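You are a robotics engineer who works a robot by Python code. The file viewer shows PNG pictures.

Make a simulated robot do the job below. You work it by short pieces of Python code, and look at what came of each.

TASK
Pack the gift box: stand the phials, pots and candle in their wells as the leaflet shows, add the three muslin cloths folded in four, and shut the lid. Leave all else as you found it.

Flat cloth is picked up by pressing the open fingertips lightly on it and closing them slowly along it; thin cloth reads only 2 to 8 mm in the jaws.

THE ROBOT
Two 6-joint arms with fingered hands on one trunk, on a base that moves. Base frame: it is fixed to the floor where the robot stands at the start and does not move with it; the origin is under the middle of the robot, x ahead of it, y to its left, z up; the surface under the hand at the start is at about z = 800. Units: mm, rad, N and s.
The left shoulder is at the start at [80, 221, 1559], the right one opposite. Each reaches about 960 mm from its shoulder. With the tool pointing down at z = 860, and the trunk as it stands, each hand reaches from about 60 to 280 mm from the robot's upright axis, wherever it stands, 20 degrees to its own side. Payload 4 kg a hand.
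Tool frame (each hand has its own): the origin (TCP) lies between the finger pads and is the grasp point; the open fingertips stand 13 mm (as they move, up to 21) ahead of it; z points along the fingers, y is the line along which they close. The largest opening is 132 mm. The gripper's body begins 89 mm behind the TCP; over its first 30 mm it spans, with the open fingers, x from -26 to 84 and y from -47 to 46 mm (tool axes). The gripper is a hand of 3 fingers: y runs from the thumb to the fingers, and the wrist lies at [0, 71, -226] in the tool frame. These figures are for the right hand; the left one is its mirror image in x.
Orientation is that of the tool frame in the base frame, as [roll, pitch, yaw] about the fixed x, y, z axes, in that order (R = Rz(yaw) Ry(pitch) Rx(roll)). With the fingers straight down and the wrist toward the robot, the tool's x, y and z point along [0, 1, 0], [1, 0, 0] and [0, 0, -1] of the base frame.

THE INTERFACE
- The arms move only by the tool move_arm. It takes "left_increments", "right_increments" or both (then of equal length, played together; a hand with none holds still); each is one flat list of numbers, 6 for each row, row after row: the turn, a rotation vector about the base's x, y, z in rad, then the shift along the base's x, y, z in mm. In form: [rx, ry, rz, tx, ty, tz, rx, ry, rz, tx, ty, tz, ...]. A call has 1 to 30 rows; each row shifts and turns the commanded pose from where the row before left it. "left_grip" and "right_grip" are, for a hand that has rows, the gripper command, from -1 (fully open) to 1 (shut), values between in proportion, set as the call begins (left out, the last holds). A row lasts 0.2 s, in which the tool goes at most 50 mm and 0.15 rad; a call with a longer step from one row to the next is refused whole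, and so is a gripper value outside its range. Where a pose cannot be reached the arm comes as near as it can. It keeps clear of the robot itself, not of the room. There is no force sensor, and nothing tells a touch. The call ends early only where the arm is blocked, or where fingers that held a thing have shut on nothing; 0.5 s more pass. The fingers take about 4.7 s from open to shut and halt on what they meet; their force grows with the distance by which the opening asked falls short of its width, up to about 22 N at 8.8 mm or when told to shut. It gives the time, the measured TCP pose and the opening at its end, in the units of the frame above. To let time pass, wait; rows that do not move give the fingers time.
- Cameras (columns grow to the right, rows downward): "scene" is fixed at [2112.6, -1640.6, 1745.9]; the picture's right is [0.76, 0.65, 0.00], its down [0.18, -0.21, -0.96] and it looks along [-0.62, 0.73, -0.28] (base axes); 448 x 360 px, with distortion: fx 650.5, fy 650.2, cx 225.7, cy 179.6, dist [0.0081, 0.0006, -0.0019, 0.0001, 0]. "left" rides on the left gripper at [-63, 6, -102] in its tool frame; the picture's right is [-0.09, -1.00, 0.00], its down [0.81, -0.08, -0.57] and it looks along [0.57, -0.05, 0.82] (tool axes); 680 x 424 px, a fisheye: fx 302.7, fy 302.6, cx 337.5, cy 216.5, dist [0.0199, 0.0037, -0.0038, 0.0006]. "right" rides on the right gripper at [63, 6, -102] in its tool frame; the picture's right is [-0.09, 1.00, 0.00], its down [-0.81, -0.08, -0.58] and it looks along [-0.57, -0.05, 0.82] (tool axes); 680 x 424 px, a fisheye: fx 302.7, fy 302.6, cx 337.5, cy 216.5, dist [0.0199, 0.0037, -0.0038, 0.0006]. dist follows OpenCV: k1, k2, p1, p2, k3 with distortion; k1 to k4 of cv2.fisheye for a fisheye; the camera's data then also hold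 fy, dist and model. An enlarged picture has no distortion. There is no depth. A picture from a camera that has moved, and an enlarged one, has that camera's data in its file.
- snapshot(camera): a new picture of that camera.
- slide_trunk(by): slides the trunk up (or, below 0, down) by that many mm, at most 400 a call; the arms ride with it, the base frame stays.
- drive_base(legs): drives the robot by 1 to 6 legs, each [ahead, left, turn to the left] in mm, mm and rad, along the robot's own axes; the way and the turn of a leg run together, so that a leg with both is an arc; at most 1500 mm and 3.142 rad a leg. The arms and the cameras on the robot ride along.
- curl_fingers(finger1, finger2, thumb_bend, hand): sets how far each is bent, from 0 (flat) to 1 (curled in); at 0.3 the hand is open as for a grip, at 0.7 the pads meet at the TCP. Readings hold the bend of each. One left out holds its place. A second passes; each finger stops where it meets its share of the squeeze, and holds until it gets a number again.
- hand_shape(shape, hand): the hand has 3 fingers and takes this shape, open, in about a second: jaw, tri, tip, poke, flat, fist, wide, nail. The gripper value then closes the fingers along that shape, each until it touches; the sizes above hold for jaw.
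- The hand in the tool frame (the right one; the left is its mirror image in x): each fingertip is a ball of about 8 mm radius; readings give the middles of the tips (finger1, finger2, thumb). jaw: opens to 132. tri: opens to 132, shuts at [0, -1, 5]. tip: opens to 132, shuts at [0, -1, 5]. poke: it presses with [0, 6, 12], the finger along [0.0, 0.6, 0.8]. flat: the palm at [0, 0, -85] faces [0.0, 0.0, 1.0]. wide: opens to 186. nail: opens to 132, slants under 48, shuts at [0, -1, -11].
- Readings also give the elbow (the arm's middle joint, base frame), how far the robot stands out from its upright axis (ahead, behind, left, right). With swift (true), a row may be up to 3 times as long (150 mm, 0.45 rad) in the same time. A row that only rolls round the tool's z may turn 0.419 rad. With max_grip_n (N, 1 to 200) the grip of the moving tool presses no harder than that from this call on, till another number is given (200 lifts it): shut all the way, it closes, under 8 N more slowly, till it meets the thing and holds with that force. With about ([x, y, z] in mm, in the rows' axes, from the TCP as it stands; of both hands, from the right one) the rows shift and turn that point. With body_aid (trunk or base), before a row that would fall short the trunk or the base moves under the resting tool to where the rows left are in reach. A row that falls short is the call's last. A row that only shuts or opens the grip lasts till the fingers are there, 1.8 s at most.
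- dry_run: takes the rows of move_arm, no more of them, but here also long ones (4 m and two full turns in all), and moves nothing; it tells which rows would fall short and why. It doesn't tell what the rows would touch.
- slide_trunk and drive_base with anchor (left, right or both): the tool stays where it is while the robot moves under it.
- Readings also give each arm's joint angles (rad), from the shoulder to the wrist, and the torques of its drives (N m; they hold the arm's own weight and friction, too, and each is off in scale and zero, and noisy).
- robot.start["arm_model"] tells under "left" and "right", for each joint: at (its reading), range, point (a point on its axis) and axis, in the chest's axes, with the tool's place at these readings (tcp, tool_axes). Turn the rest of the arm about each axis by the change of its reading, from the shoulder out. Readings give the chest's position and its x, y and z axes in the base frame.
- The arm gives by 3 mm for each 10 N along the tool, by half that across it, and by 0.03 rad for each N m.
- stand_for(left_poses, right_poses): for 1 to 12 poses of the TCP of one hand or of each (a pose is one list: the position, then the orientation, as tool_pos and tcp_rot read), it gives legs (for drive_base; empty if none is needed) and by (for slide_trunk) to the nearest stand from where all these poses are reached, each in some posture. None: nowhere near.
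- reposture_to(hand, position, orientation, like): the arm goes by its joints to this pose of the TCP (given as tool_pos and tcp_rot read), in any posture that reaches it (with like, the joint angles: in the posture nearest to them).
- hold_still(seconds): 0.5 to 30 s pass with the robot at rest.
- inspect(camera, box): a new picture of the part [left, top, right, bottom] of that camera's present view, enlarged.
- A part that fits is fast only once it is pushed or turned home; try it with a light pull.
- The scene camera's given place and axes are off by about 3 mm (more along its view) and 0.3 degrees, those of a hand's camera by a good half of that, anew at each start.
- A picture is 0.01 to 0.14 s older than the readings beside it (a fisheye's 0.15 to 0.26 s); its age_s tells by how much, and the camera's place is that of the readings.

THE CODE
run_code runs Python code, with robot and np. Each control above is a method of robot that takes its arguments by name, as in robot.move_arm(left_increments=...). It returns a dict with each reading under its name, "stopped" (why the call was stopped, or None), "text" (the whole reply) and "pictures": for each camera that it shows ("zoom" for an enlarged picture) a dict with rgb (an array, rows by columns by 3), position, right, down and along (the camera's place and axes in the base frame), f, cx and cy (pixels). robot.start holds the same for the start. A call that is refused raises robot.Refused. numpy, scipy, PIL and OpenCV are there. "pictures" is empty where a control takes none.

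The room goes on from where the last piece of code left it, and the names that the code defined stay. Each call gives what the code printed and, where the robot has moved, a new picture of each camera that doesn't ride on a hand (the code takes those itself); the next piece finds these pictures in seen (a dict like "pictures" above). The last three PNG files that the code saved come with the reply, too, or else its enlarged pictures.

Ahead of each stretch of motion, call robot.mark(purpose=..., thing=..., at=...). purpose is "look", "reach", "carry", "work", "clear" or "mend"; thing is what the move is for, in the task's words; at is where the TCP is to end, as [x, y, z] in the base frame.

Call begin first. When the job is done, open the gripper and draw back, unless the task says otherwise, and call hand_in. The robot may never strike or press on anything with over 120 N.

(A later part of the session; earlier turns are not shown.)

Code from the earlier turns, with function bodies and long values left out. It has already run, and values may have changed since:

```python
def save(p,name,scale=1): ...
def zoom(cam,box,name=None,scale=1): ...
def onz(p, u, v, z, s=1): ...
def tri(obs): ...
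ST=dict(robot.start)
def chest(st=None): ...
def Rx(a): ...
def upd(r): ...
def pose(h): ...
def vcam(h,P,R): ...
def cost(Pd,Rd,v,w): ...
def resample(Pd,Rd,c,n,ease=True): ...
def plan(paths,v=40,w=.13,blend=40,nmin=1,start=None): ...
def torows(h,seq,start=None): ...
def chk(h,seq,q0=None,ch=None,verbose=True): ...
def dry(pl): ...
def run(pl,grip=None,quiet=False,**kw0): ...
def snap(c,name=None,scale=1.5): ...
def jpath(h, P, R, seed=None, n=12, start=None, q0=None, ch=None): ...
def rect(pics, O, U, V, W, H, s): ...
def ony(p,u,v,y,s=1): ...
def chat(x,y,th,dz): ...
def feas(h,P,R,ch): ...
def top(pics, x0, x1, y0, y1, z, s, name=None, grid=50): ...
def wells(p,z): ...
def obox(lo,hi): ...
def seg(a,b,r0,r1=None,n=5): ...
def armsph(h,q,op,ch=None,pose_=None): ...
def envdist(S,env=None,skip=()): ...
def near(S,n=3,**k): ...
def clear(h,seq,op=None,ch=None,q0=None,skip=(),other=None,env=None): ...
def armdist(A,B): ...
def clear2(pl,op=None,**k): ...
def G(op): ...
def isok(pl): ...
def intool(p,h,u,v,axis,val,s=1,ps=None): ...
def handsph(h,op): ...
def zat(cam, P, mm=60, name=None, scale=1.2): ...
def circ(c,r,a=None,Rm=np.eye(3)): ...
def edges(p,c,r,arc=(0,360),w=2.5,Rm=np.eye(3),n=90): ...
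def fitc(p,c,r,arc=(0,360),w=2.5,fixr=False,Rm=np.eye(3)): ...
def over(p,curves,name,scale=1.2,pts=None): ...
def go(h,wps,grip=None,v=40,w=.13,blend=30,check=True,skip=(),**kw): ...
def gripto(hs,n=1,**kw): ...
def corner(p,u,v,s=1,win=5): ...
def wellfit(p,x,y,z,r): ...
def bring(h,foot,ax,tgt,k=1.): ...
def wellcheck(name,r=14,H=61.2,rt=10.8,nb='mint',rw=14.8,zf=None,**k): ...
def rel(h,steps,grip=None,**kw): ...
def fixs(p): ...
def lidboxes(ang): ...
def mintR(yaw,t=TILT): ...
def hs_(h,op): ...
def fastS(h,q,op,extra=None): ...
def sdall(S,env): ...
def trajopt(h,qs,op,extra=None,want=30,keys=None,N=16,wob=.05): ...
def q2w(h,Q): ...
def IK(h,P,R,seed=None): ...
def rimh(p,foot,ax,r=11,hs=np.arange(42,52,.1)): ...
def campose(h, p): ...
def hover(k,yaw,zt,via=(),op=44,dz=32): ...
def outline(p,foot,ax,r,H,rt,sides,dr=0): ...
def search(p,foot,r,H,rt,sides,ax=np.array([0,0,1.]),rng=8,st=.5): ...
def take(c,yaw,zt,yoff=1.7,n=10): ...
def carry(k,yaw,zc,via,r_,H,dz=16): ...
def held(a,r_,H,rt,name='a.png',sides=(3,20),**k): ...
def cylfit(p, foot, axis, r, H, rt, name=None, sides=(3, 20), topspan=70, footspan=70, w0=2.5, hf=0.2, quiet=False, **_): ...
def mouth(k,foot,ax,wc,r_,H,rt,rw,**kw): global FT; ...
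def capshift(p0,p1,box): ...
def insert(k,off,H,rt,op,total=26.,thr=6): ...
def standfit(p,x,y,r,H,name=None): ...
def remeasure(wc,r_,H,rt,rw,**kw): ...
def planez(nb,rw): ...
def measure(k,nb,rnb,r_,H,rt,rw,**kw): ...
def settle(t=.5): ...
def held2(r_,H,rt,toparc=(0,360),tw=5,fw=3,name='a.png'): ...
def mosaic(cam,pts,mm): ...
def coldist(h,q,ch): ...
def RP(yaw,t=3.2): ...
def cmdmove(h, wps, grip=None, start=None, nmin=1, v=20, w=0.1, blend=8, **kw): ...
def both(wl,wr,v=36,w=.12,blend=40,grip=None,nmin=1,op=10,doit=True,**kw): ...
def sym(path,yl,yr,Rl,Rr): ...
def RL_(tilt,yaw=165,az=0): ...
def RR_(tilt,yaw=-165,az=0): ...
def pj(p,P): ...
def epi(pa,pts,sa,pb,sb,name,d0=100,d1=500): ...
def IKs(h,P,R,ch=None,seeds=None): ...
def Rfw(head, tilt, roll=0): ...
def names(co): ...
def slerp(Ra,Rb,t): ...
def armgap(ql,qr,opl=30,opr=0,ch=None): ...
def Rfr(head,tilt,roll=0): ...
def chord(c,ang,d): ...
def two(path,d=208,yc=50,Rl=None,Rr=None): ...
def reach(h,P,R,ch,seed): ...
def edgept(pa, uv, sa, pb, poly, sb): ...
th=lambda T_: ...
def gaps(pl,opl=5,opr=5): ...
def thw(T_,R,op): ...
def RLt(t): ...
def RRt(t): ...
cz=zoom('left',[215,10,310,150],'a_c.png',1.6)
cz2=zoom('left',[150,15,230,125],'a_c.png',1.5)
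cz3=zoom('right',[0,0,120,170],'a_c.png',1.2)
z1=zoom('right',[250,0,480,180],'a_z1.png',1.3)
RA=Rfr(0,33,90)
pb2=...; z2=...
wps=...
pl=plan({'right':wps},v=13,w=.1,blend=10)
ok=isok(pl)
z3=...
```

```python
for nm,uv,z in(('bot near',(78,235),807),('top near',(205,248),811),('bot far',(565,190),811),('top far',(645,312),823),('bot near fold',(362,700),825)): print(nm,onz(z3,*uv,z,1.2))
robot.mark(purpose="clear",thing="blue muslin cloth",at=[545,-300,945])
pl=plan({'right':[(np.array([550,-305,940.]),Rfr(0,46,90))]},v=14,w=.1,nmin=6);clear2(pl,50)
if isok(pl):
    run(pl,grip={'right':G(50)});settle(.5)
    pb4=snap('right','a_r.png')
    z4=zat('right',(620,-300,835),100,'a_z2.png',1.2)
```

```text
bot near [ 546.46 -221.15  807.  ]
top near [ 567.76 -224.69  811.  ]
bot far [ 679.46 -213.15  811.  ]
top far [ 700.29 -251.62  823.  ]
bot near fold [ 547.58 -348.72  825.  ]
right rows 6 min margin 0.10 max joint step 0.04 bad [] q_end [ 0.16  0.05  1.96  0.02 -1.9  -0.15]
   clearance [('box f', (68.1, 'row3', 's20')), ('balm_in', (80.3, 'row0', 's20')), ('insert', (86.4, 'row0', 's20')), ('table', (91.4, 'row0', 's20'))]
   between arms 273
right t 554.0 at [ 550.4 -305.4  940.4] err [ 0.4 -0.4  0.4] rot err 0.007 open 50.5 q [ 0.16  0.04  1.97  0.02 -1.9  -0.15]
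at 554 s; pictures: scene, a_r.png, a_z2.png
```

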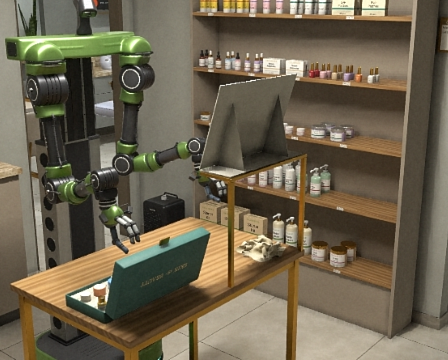

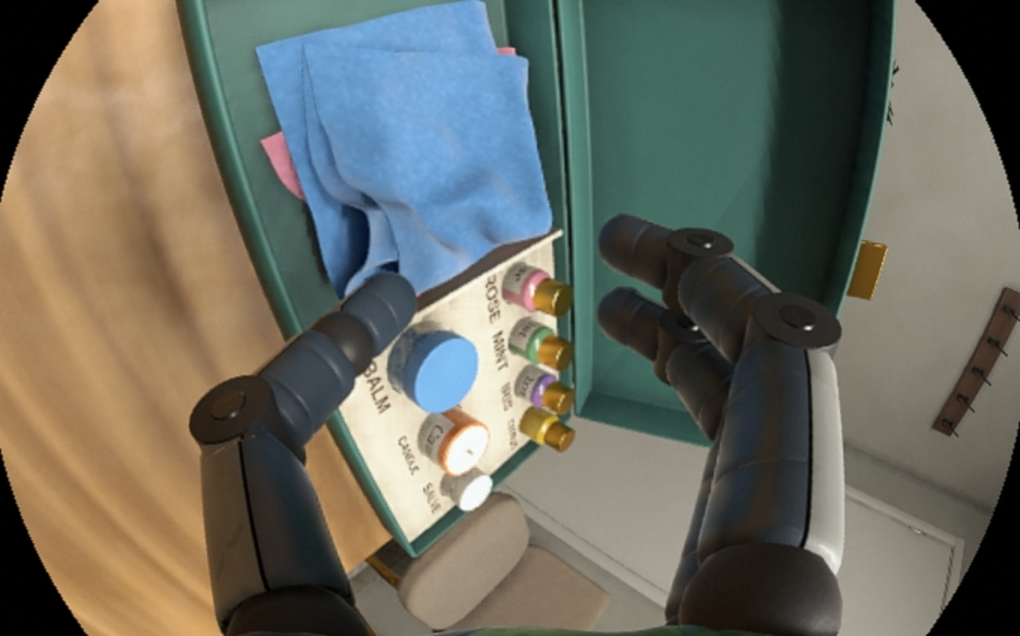

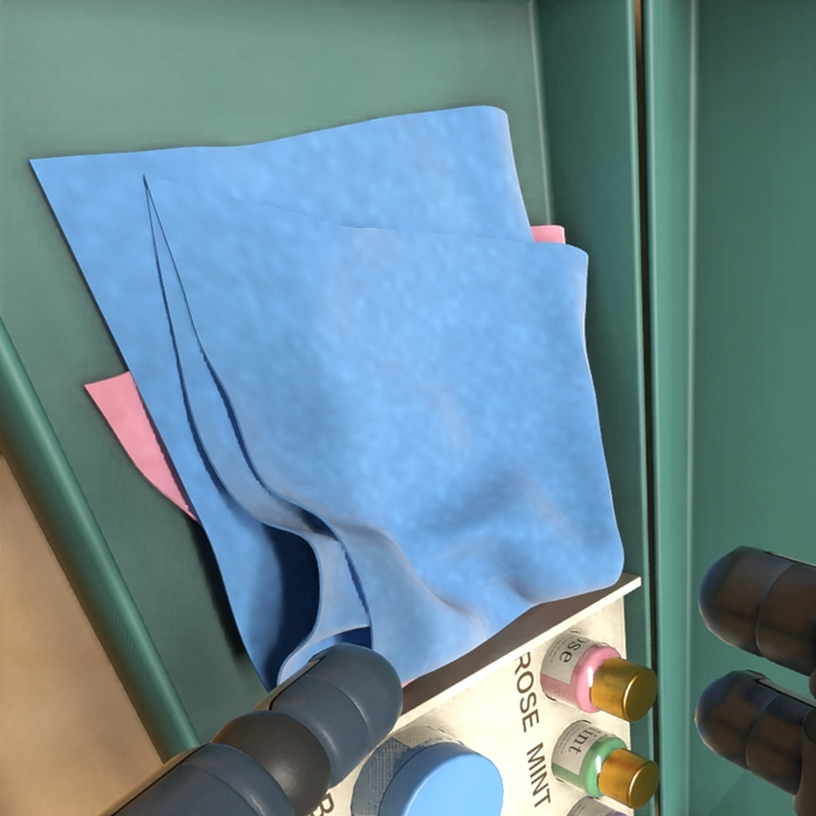

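```python
cz4=zoom('left',[265,0,385,135],'a_c.png',1.4)
cs1=zat('scene',(730,200,820),130,'a_s.png',1.6)
pl_=snap('left')
top([pl_],580,880,60,340,815,3,'a_t.png',grid=20)
print(pose('left'),cz4['position'],cz['position'],cz2['position'],cz3['position'])
```

```text
(array([449. , 271.4, 950.3]), array([[ 0.15,  0.56,  0.81],
       [ 0.99, -0.06, -0.14],
       [-0.03,  0.83, -0.56]])) [ 359.3  223.2 1015. ] [290.7 136.3 998.6] [ 152.5  156.4 1013.2] [ 669.8 -152.6 1034.9]
at 554 s; pictures: a_c.png, a_s.png, a_t.png
```

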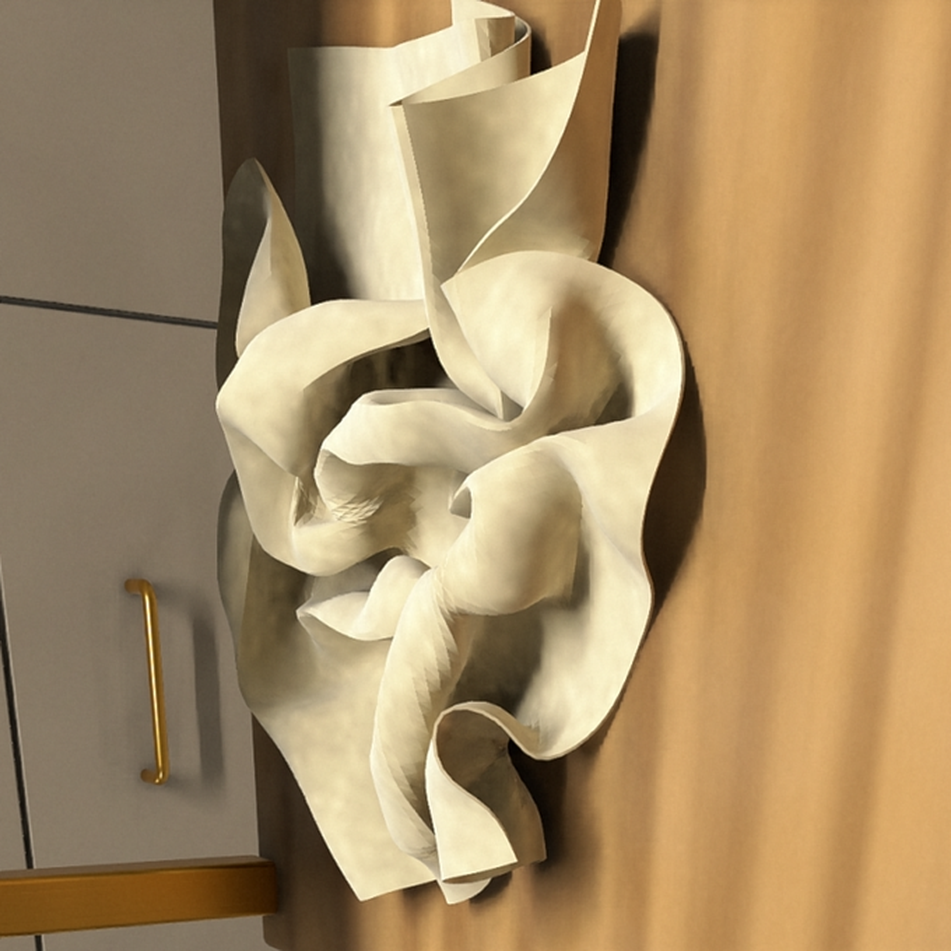

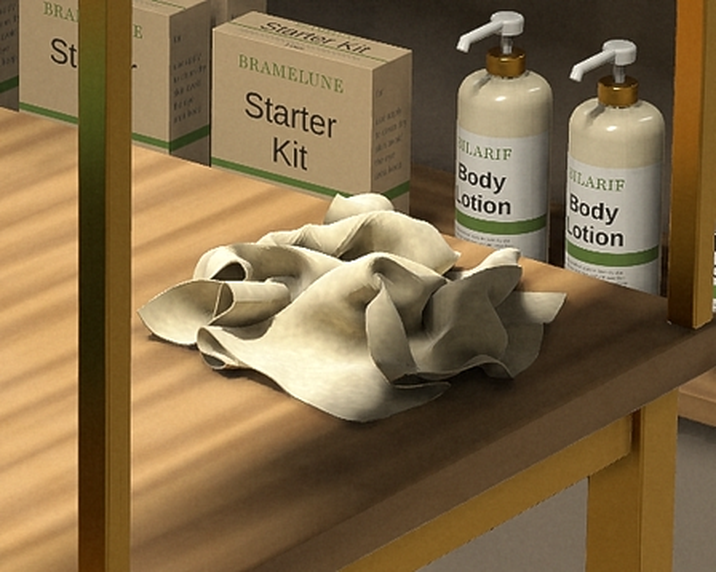

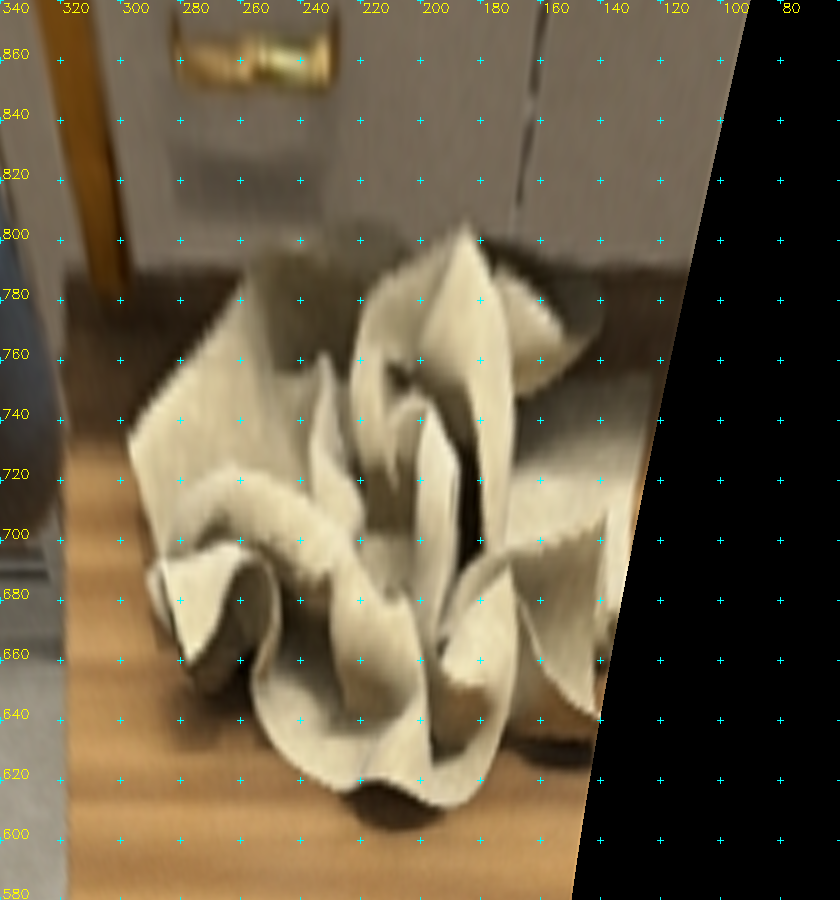

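```python
print('t',ST.get('t'),pose('left')[0],pose('right')[0],chest()[0])
A_,e=tri([(cz,694,247,1.6),(cz2,578,230,1.5),(cz3,407,712,1.2),(cs1,138,312,1.6)]);print('A',A_,e)
print('A (hand cams)',tri([(cz,694,247,1.6),(cz2,578,230,1.5),(cz3,407,712,1.2)]))
B_,e=tri([(cz,647,1008,1.6),(cz2,648,922,1.5),(cz4,517,862,1.4),(cz3,153,730,1.2)]);print('B',B_,e)
print('B (left cams)',tri([(cz,647,1008,1.6),(cz2,648,922,1.5),(cz4,517,862,1.4)]))
print('far right',tri([(cz,450,143,1.6),(cz4,288,48,1.4),(cz3,186,299,1.2)]))
print('far left',tri([(cz,533,982,1.6),(cz4,361,901,1.4),(cs1,566,293,1.6)]))
epi(cz,[(694,247),(683,300),(660,380),(620,440),(580,470),(717,265),(716,380),(600,298),(512,312)],1.6,cz3,1.2,'a_e.png',330,480)
epi(cz4,[(517,862),(490,820),(445,770),(440,720),(475,703),(530,755),(442,880),(545,860)],1.4,cz3,1.2,'a_e2.png',300,420)
save(cz,'a_c.png',1.6)
```

```text
t 554.5 [449.  271.4 950.3] [ 550.2 -305.1  940.4] [ -17.6  -26.4 1409.8]
A [647.23 133.08 811.02] [3.2, 2.3, 4.2, 5.0]
A (hand cams) (array([643.24, 131.79, 813.19]), [2.5, 1.0, 1.9])
B [646.92 276.47 824.91] [2.3, 1.4, 2.0, 2.8]
B (left cams) (array([640.27, 274.37, 827.32]), [1.7, 1.6, 0.6])
far right (array([782.46, 116.16, 801.28]), [1.8, 1.2, 2.9])
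far left (array([765.49, 307.53, 797.16]), [3.8, 2.6, 1.4])
at 554 s; pictures: a_e.png, a_e2.png, a_c.png
```

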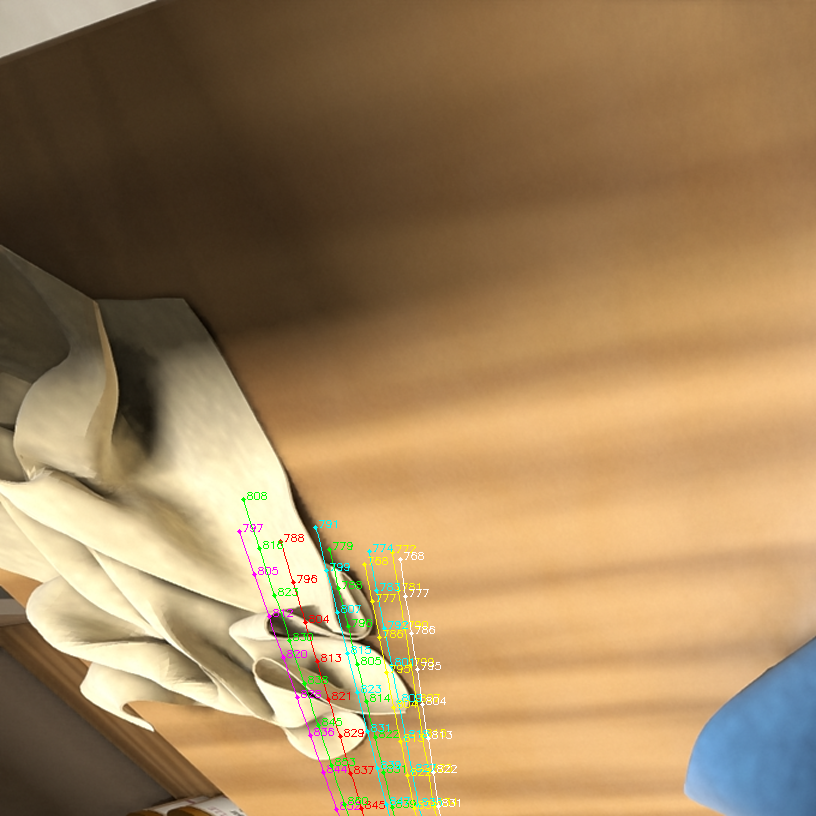

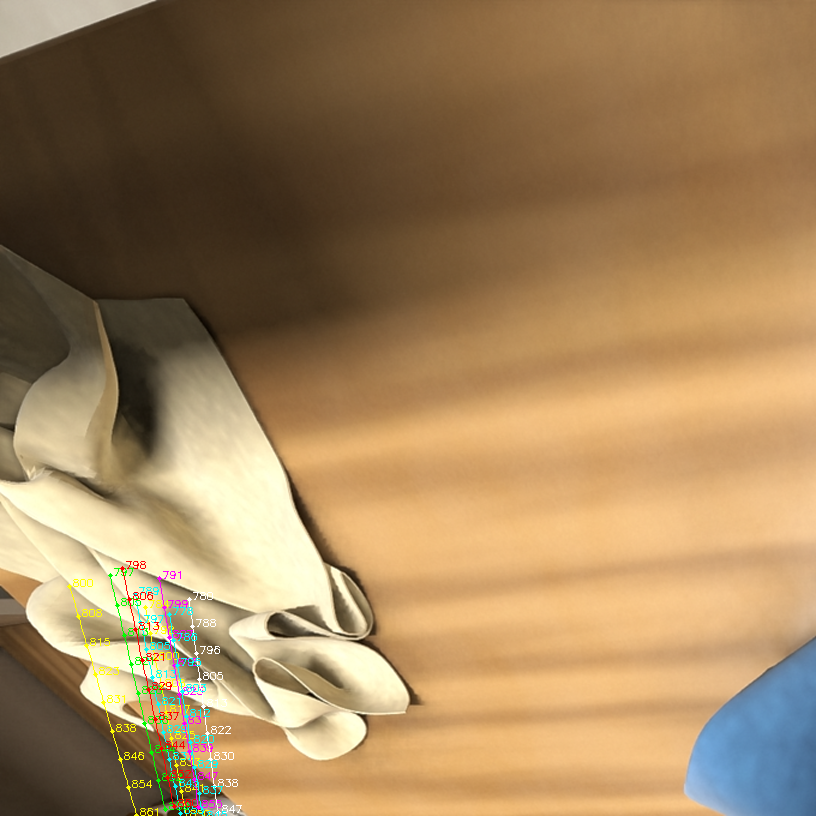

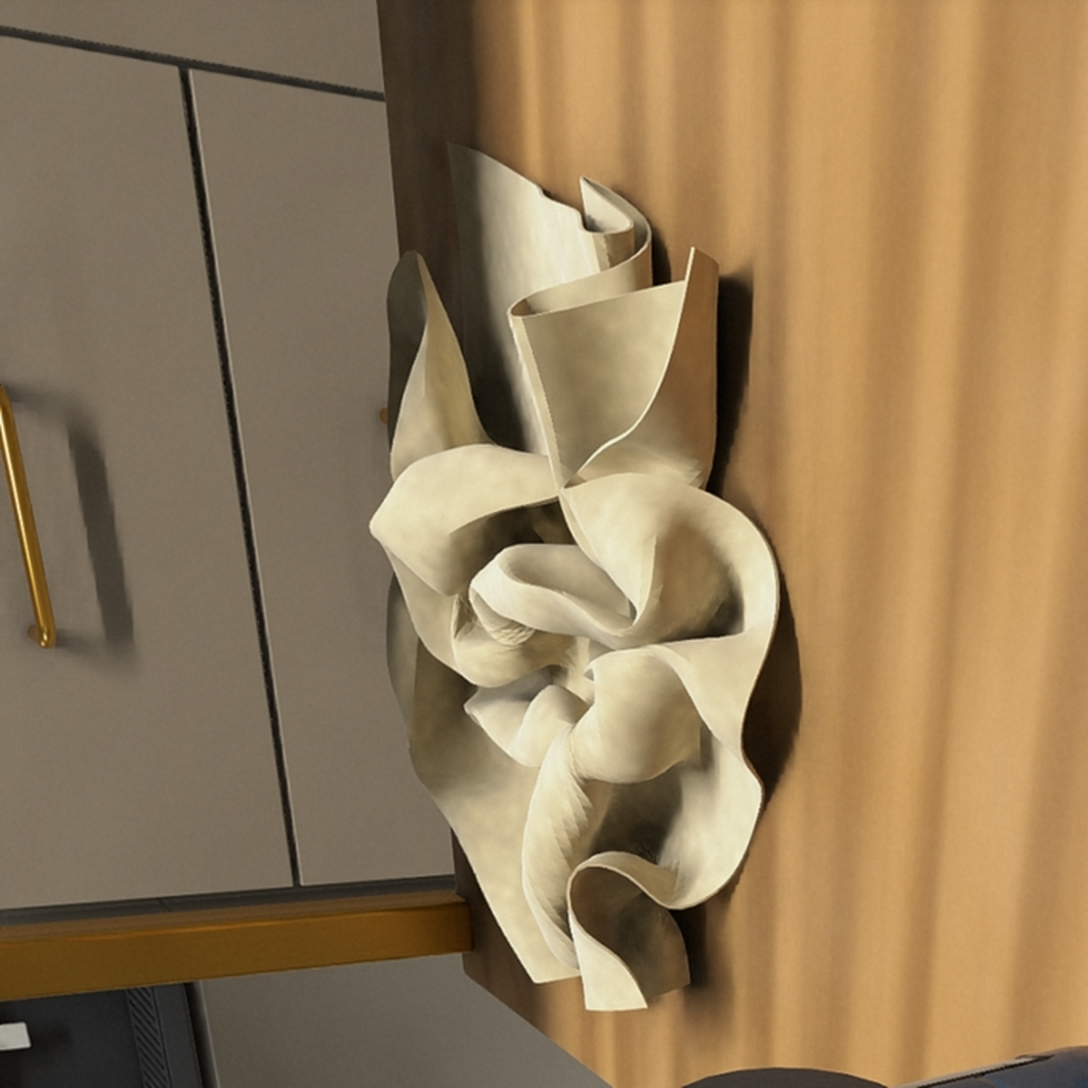

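```python
RB=Rfw(-8,48,-88)
pl=plan({'left':[(np.array([540,276,885.]),Rfw(-9,51,-88)),(np.array([598,279,842.]),RB)]},v=30,w=.1,blend=30);clear2(pl,36)
if isok(pl):
    robot.mark(purpose="reach",thing="cream muslin cloth, near left corner",at=[660,274,833])
    run(pl,grip={'left':G(36)});settle(.5)
    pc1=snap('left','a_l.png')
    zc1=zat('left',(655,272,822),45,'a_z1.png',1.3)
    print(ST['left_fingertips'])
```

```text
left rows 8 min margin 0.27 max joint step 0.11 bad [] q_end [ 0.23  0.14  1.54  0.07 -1.56 -0.35]
   clearance [('table', (11.3, 'row7', 's20')), ('post2', (193.6, 'row7', 's0')), ('shelf', (204.0, 'row7', 's49')), ('leaflet', (211.0, 'row7', 's49'))]
   between arms 276
left t 557.0 at [597.9 278.6 841.5] err [-0.1 -0.4 -0.5] rot err 0.005 open 35.9 q [ 0.24  0.13  1.56  0.08 -1.56 -0.36]
[[-12.1, 25.5, 5.6], [11.4, 26.0, 4.9], [0.0, -27.6, 3.9]]
at 558 s; pictures: scene, a_l.png, a_z1.png
```

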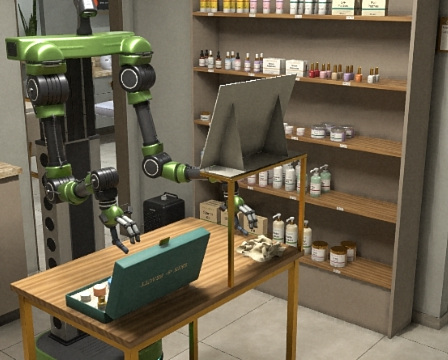

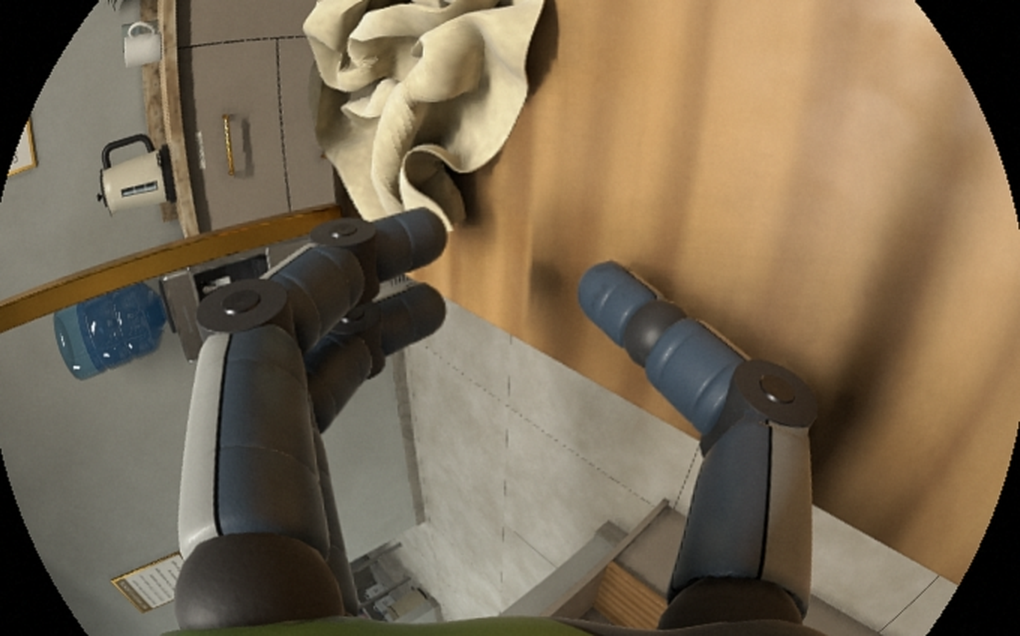

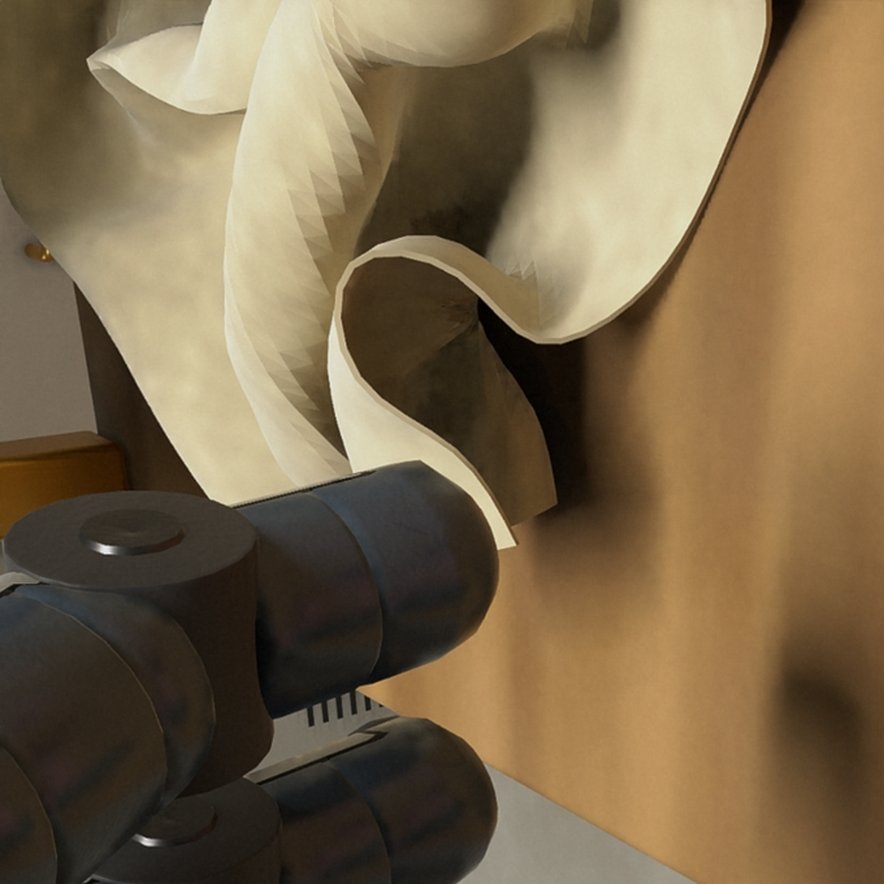

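```python
print('B',tri([(zc1,516,545,1.3),(cz4,517,862,1.4),(cz3,153,730,1.2)]))
print('B',tri([(zc1,516,545,1.3),(cz4,517,862,1.4)]))
print('low',tri([(zc1,556,503,1.3),(cz4,545,860,1.4)]))
poly=[(517,862),(505,838),(490,818),(465,793),(447,770),(438,745),(440,722),(455,707),(475,703),(500,718),(520,745),(545,757),(580,745),(610,710),(640,650)]
for uv in((495,503),(455,455),(400,412),(360,370),(342,320),(352,270),(400,248),(470,280),(545,340),(640,300)):
    P,e,q=edgept(zc1,uv,1.3,cz4,poly,1.4);print(uv,P,e,q)
print('top fold',tri([(cz4,442,880,1.4),(cz2,600,930,1.5),(cz,586,1008,1.6)]))
```

```text
B (array([646.75, 276.49, 824.6 ]), [1.6, 1.6, 3.2])
B (array([648.2 , 276.44, 821.84]), [0.1, 0.1])
low (array([670.68, 280.59, 798.99]), [0.0, 0.0])
(495, 503) [656.11 273.99 818.95] [0.0, 0.0] [507.9  843.79]
(455, 455) [657.55 268.19 823.24] [0.0, 0.0] [487.41 815.41]
(400, 412) [655.45 262.1  831.27] [0.0, 0.0] [460.66 787.45]
(360, 370) [647.45 255.55 840.39] [0.0, 0.0] [442.97 758.79]
(342, 320) [626.06 246.87 854.1 ] [0.1, 0.1] [440. 722.]
(352, 270) [688.   252.73 816.63] [0.0, 0.0] [439.86 723.59]
(400, 248) [662.05 246.92 825.93] [0.0, 0.0] [466.03 704.79]
(470, 280) [645.24 247.9  828.82] [0.0, 0.0] [498.28 716.97]
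(545, 340) [650.41 255.46 815.76] [0.0, 0.0] [537.24 753.28]
(640, 300) [647.75 251.94 804.7 ] [0.1, 0.1] [588.28 735.34]
top fold (array([662.84, 281.  , 831.53]), [0.7, 1.4, 1.4])
at 558 s; pictures: none, as the robot has not moved
```

```python
T1=thw([625,274,812],RB,33);T2=thw([657,270,811.5],RB,33);print(T1,T2)
pl=plan({'left':[(T1,RB),(T2,RB)]},v=14,w=.1,blend=8);clear2(pl,32)
if isok(pl):
    robot.mark(purpose="reach",thing="cream muslin cloth, near left corner",at=T2.round().tolist())
    run(pl,grip={'left':G(32)});settle(.5)
    pc2=snap('left','a_l.png')
    zc2=zat('left',(655,272,822),40,'a_z1.png',1.3)
    cs2=zat('scene',(660,270,830),70,'a_s.png',1.3)
    print(ST['left_fingertips'])
```

```text
[638.51 272.98 833.44] [670.51 268.98 832.94]
left rows 7 min margin 0.46 max joint step 0.05 bad [] q_end [ 0.18  0.34  1.24  0.07 -1.46 -0.3 ]
   clearance [('table', (3.8, 'row6', 's20')), ('post2', (122.5, 'row6', 's0')), ('shelf', (148.7, 'row6', 's49')), ('leaflet', (158.6, 'row6', 's49'))]
   between arms 305
left t 559.3 at [670.  269.1 832.7] err [-0.51  0.12 -0.24] rot err 0.007 open 32.9 q [ 0.18  0.33  1.27  0.06 -1.47 -0.3 ]
[[-11.3, 24.5, 4.7], [11.0, 23.7, 5.1], [0.0, -25.1, 3.8]]
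at 560 s; pictures: scene, a_l.png, a_z1.png, a_s.png
```

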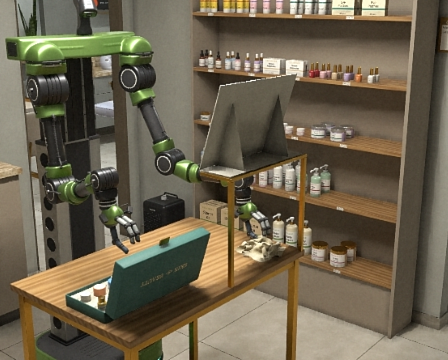

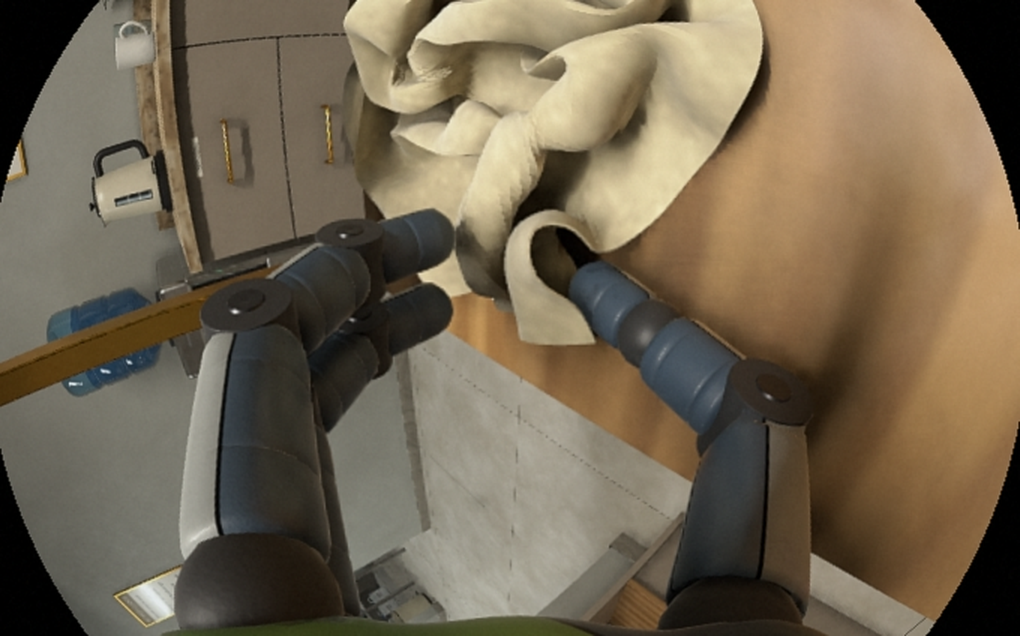

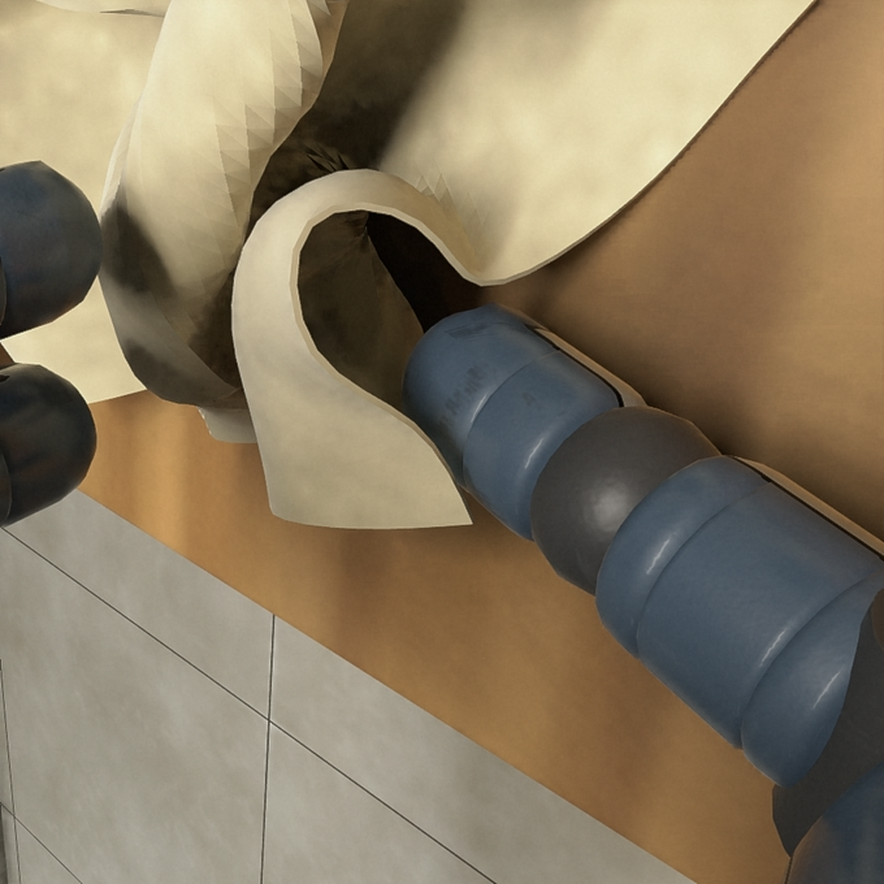

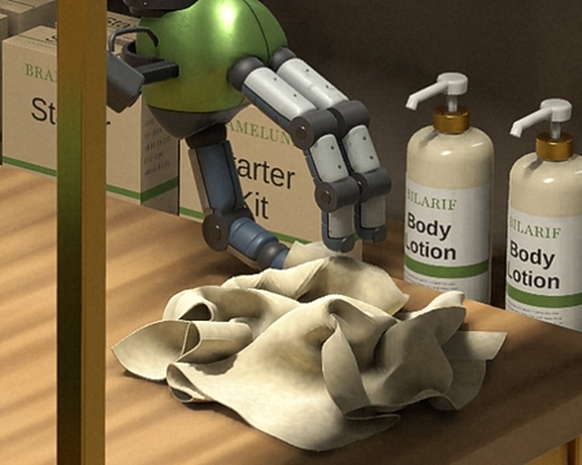

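```python
print('B',tri([(zc2,472,523,1.3),(zc1,516,545,1.3),(cz4,517,862,1.4)]))
print('top fold',tri([(zc2,275,515,1.3),(cz4,442,880,1.4)]))
poly=[(516,545),(495,503),(455,455),(400,412),(360,370),(342,320),(352,270),(400,248),(470,280),(545,340),(640,300)]
for uv in((445,460),(405,412),(345,378),(305,330),(297,260),(330,215),(400,212),(485,282)):
    P,e,q=edgept(zc2,uv,1.3,zc1,poly,1.3);print(uv,P,e,q)
P,R=pose('left');print([P+R@np.array(t) for t in ST['left_fingertips']])
```

```text
B (array([646.41, 276.  , 823.13]), [0.2, 0.2, 0.2])
top fold (array([667.31, 282.61, 828.82]), [0.2, 0.2])
(445, 460) [647.79 268.44 827.06] [0.0, 0.0] [477.07 481.48]
(405, 412) [642.83 257.43 840.36] [0.0, 0.0] [387.59 398.97]
(345, 378) [674.85 274.51 810.65] [0.0, 0.0] [461.9  463.28]
(305, 330) [662.65 259.24 831.15] [0.0, 0.0] [362.76 372.9 ]
(297, 260) [662.81 252.03 832.56] [0.0, 0.0] [345.45 302.76]
(330, 215) [661.4  247.97 830.08] [0.0, 0.0] [370.21 261.66]
(400, 212) [659.03 248.46 823.18] [0.0, 0.0] [438.62 265.66]
(485, 282) [634.33 243.31 844.36] [0.0, 0.0] [390.07 252.55]
[array([688.72, 255.84, 848.2 ]), array([691.12, 277.99, 846.85]), array([656.16, 270.31, 811.88])]
at 560 s; pictures: none, as the robot has not moved
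```

```python
robot.mark(purpose="reach",thing="cream muslin cloth, near left corner",at=[667,273,829])
P,R=pose('left');d=np.array([667,273,829.])-P
w_=np.array([[.0,.5,0],[0,.5,.1],[.1,0,.2],[.3,0,.25],[.3,0,.25],[.3,0,.2],[0,0,0],[0,0,0]])
rows=np.hstack([np.zeros((8,3)),w_*d])
r=upd(robot.move_arm(left_increments=rows.ravel().tolist(),left_grip=1,max_grip_n=200));print(r['stopped'],r['left_opening'],r['left_tool_pos'])
settle(.5)
pc3=snap('left','a_l.png');zc3=zat('left',(662,272,826),40,'a_z1.png',1.3)
```

```text
None 0.0 [667.1, 273.1, 828.4]
at 565 s; pictures: scene, a_l.png, a_z1.png
```

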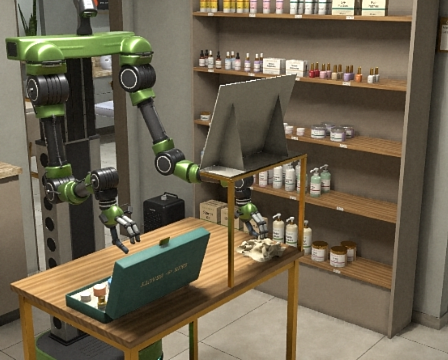

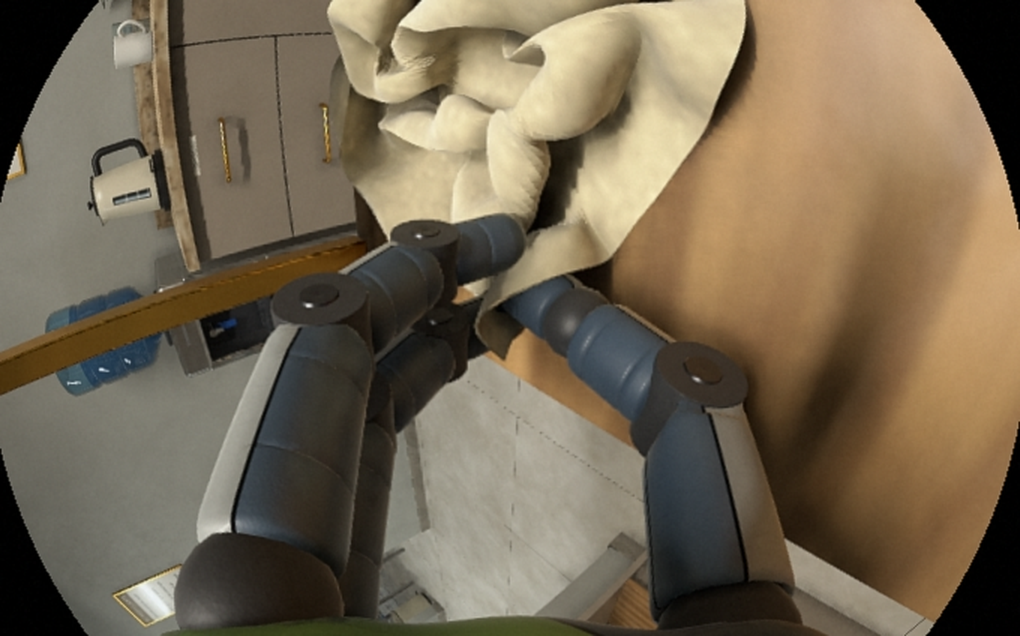

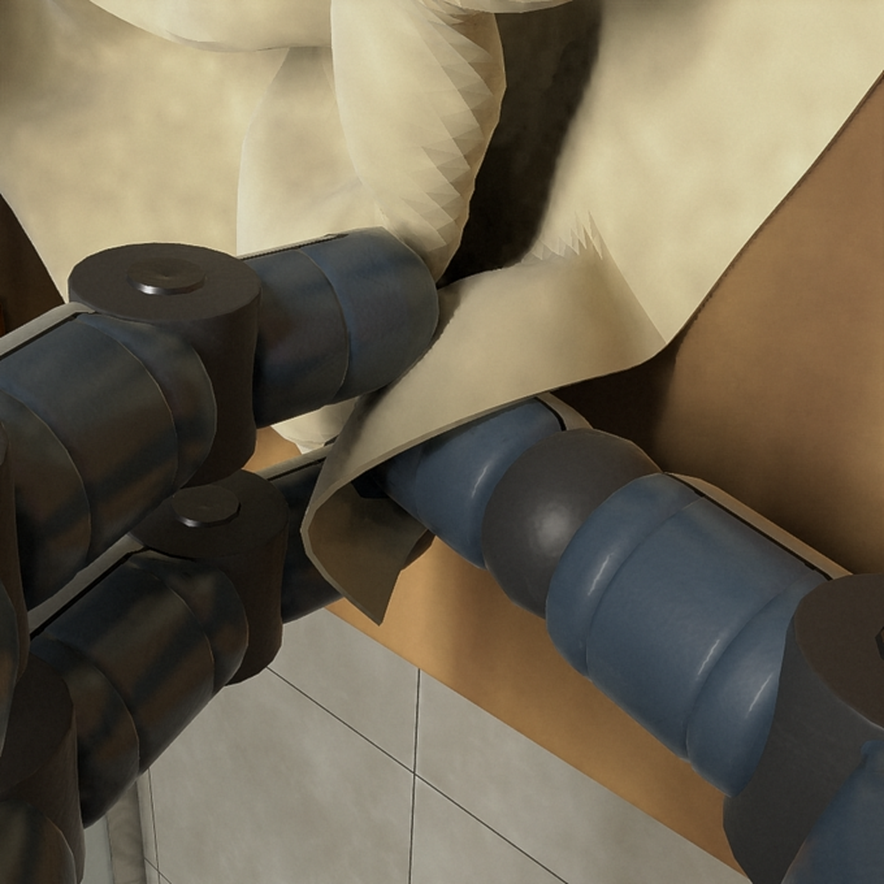

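```python
RLl=Rfw(-20,55,-80)
wl=[(np.array([630,262,872.]),Rfw(-10,49,-87)),(np.array([520,205,925.]),Rfw(-16,53,-83)),(np.array([440,165,955.]),RLl)]
wr=[(np.array([480,-270,935.]),Rfr(10,50,65)),(np.array([410,-190,900.]),Rfr(22,55,35)),(np.array([365,-110,865.]),Rfr(30,58,10))]
pl=plan({'left':wl,'right':wr},v=26,w=.13,blend=40);clear2(pl,46)
if isok(pl):
    robot.mark(purpose="work",thing="cream muslin cloth, lift by one corner",at=[440,165,1115])
    r=run(pl,grip={'right':G(46)})
    if not r['stopped']:
        r=upd(robot.slide_trunk(by=160));print(r['stopped'],chest()[0],pose('left')[0],pose('right')[0])
    settle(1.)
    pl_=snap('left','a_l.png');pr_=snap('right','a_r.png');ps_=zat('scene',(470,150,950),230,'a_s.png',1.6)
```

```text
left rows 13 min margin 0.22 max joint step 0.11 bad [] q_end [ 0.12 -0.3   2.28  0.23 -1.78 -0.28]
   clearance [('table', (1.1, 'row0', 's20')), ('post2', (127.1, 'row0', 's0')), ('shelf', (154.1, 'row0', 's49')), ('leaflet', (163.5, 'row0', 's49'))]
right rows 13 min margin 0.11 max joint step 0.11 bad [] q_end [ 0.09 -0.53  2.    1.05 -1.4   0.25]
   clearance [('table', (48.9, 'row12', 's10')), ('box f', (69.6, 'row0', 's20')), ('box l', (98.9, 'row4', 's20')), ('insert', (101.9, 'row0', 's20'))]
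   between arms 222
left t 571.7 at [439.8 164.6 956. ] err [-0.2 -0.4  1. ] rot err 0.009 open 0.0 q [ 0.12 -0.31  2.29  0.23 -1.77 -0.28]
right t 571.7 at [ 364.2 -110.5  865.1] err [-0.8 -0.5  0.1] rot err 0.008 open 46.5 q [ 0.1  -0.54  2.01  1.05 -1.39  0.24]
None [ -18.9  -26.3 1569. ] [ 439.5  164.9 1115.6] [ 364.8 -110.5 1024.4]
at 579 s; pictures: scene, a_l.png, a_r.png, a_s.png
```

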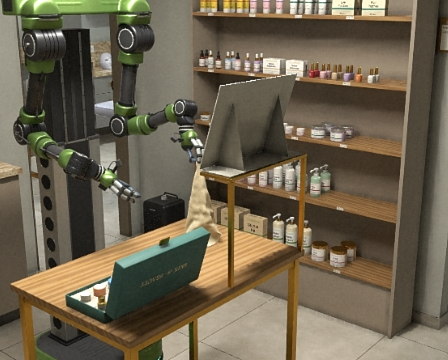

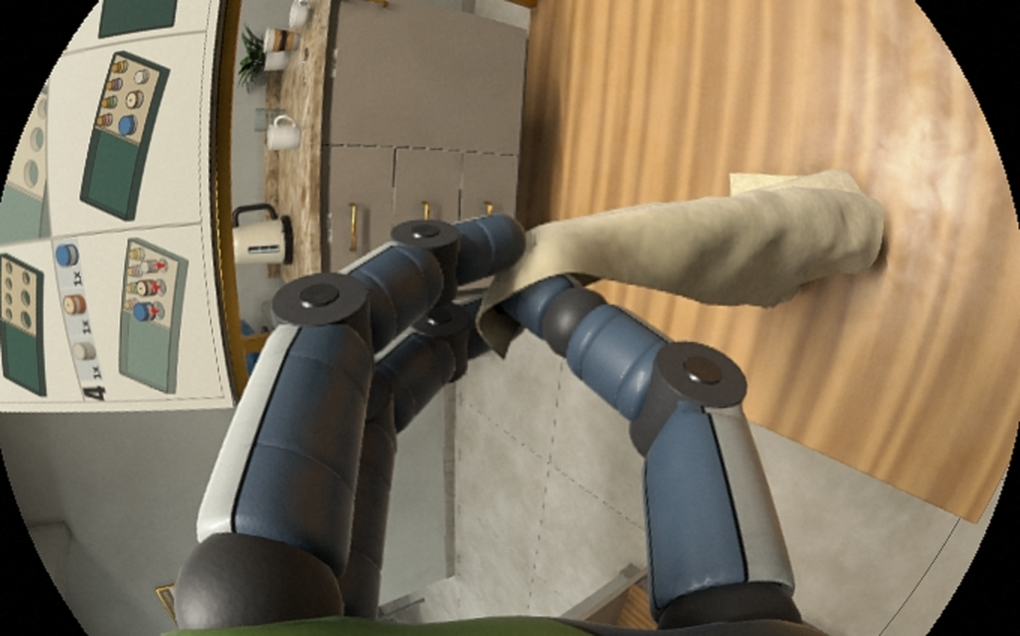

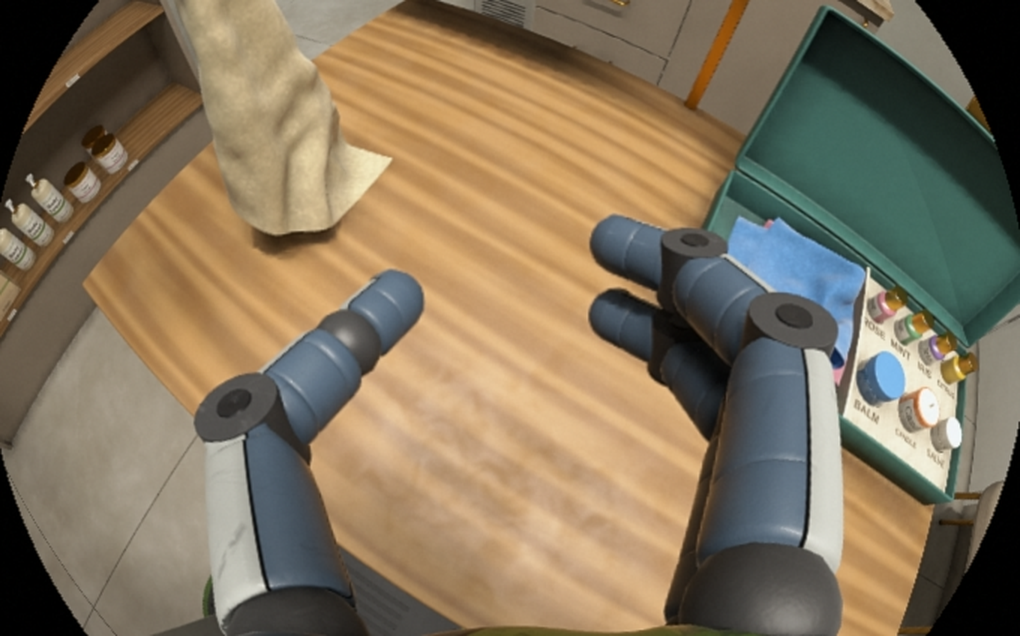

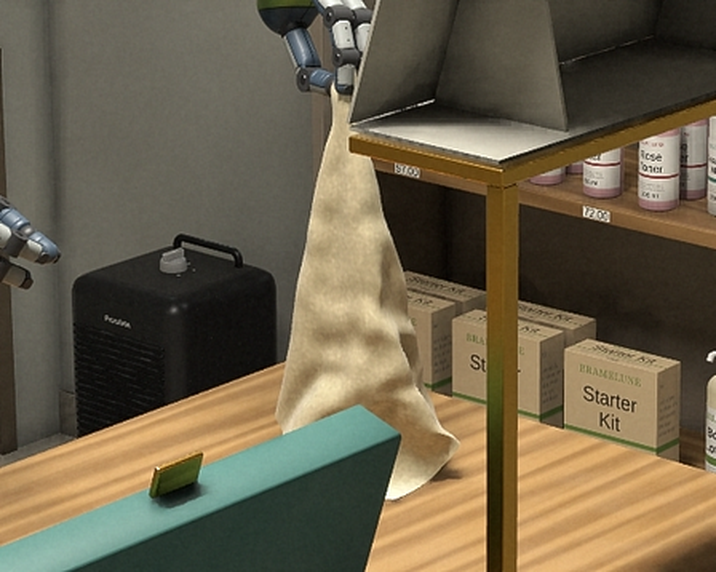

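```python
zl=zoom('left',[440,90,620,230],'a_z1.png',1.4)
zr=zoom('right',[110,0,290,180],'a_z2.png',1.2)
print(zl['position'],zr['position'])
print('far corner',tri([(pl_,730,174,1.5),(pr_,392,158,1.5)]))
```

```text
[ 348.6  132.8 1188.9] [ 316.1 -131.2 1132.9]
far corner (array([529.53, 108.84, 807.09]), [1.7, 1.7])
at 579 s; pictures: a_z1.png, a_z2.png
```

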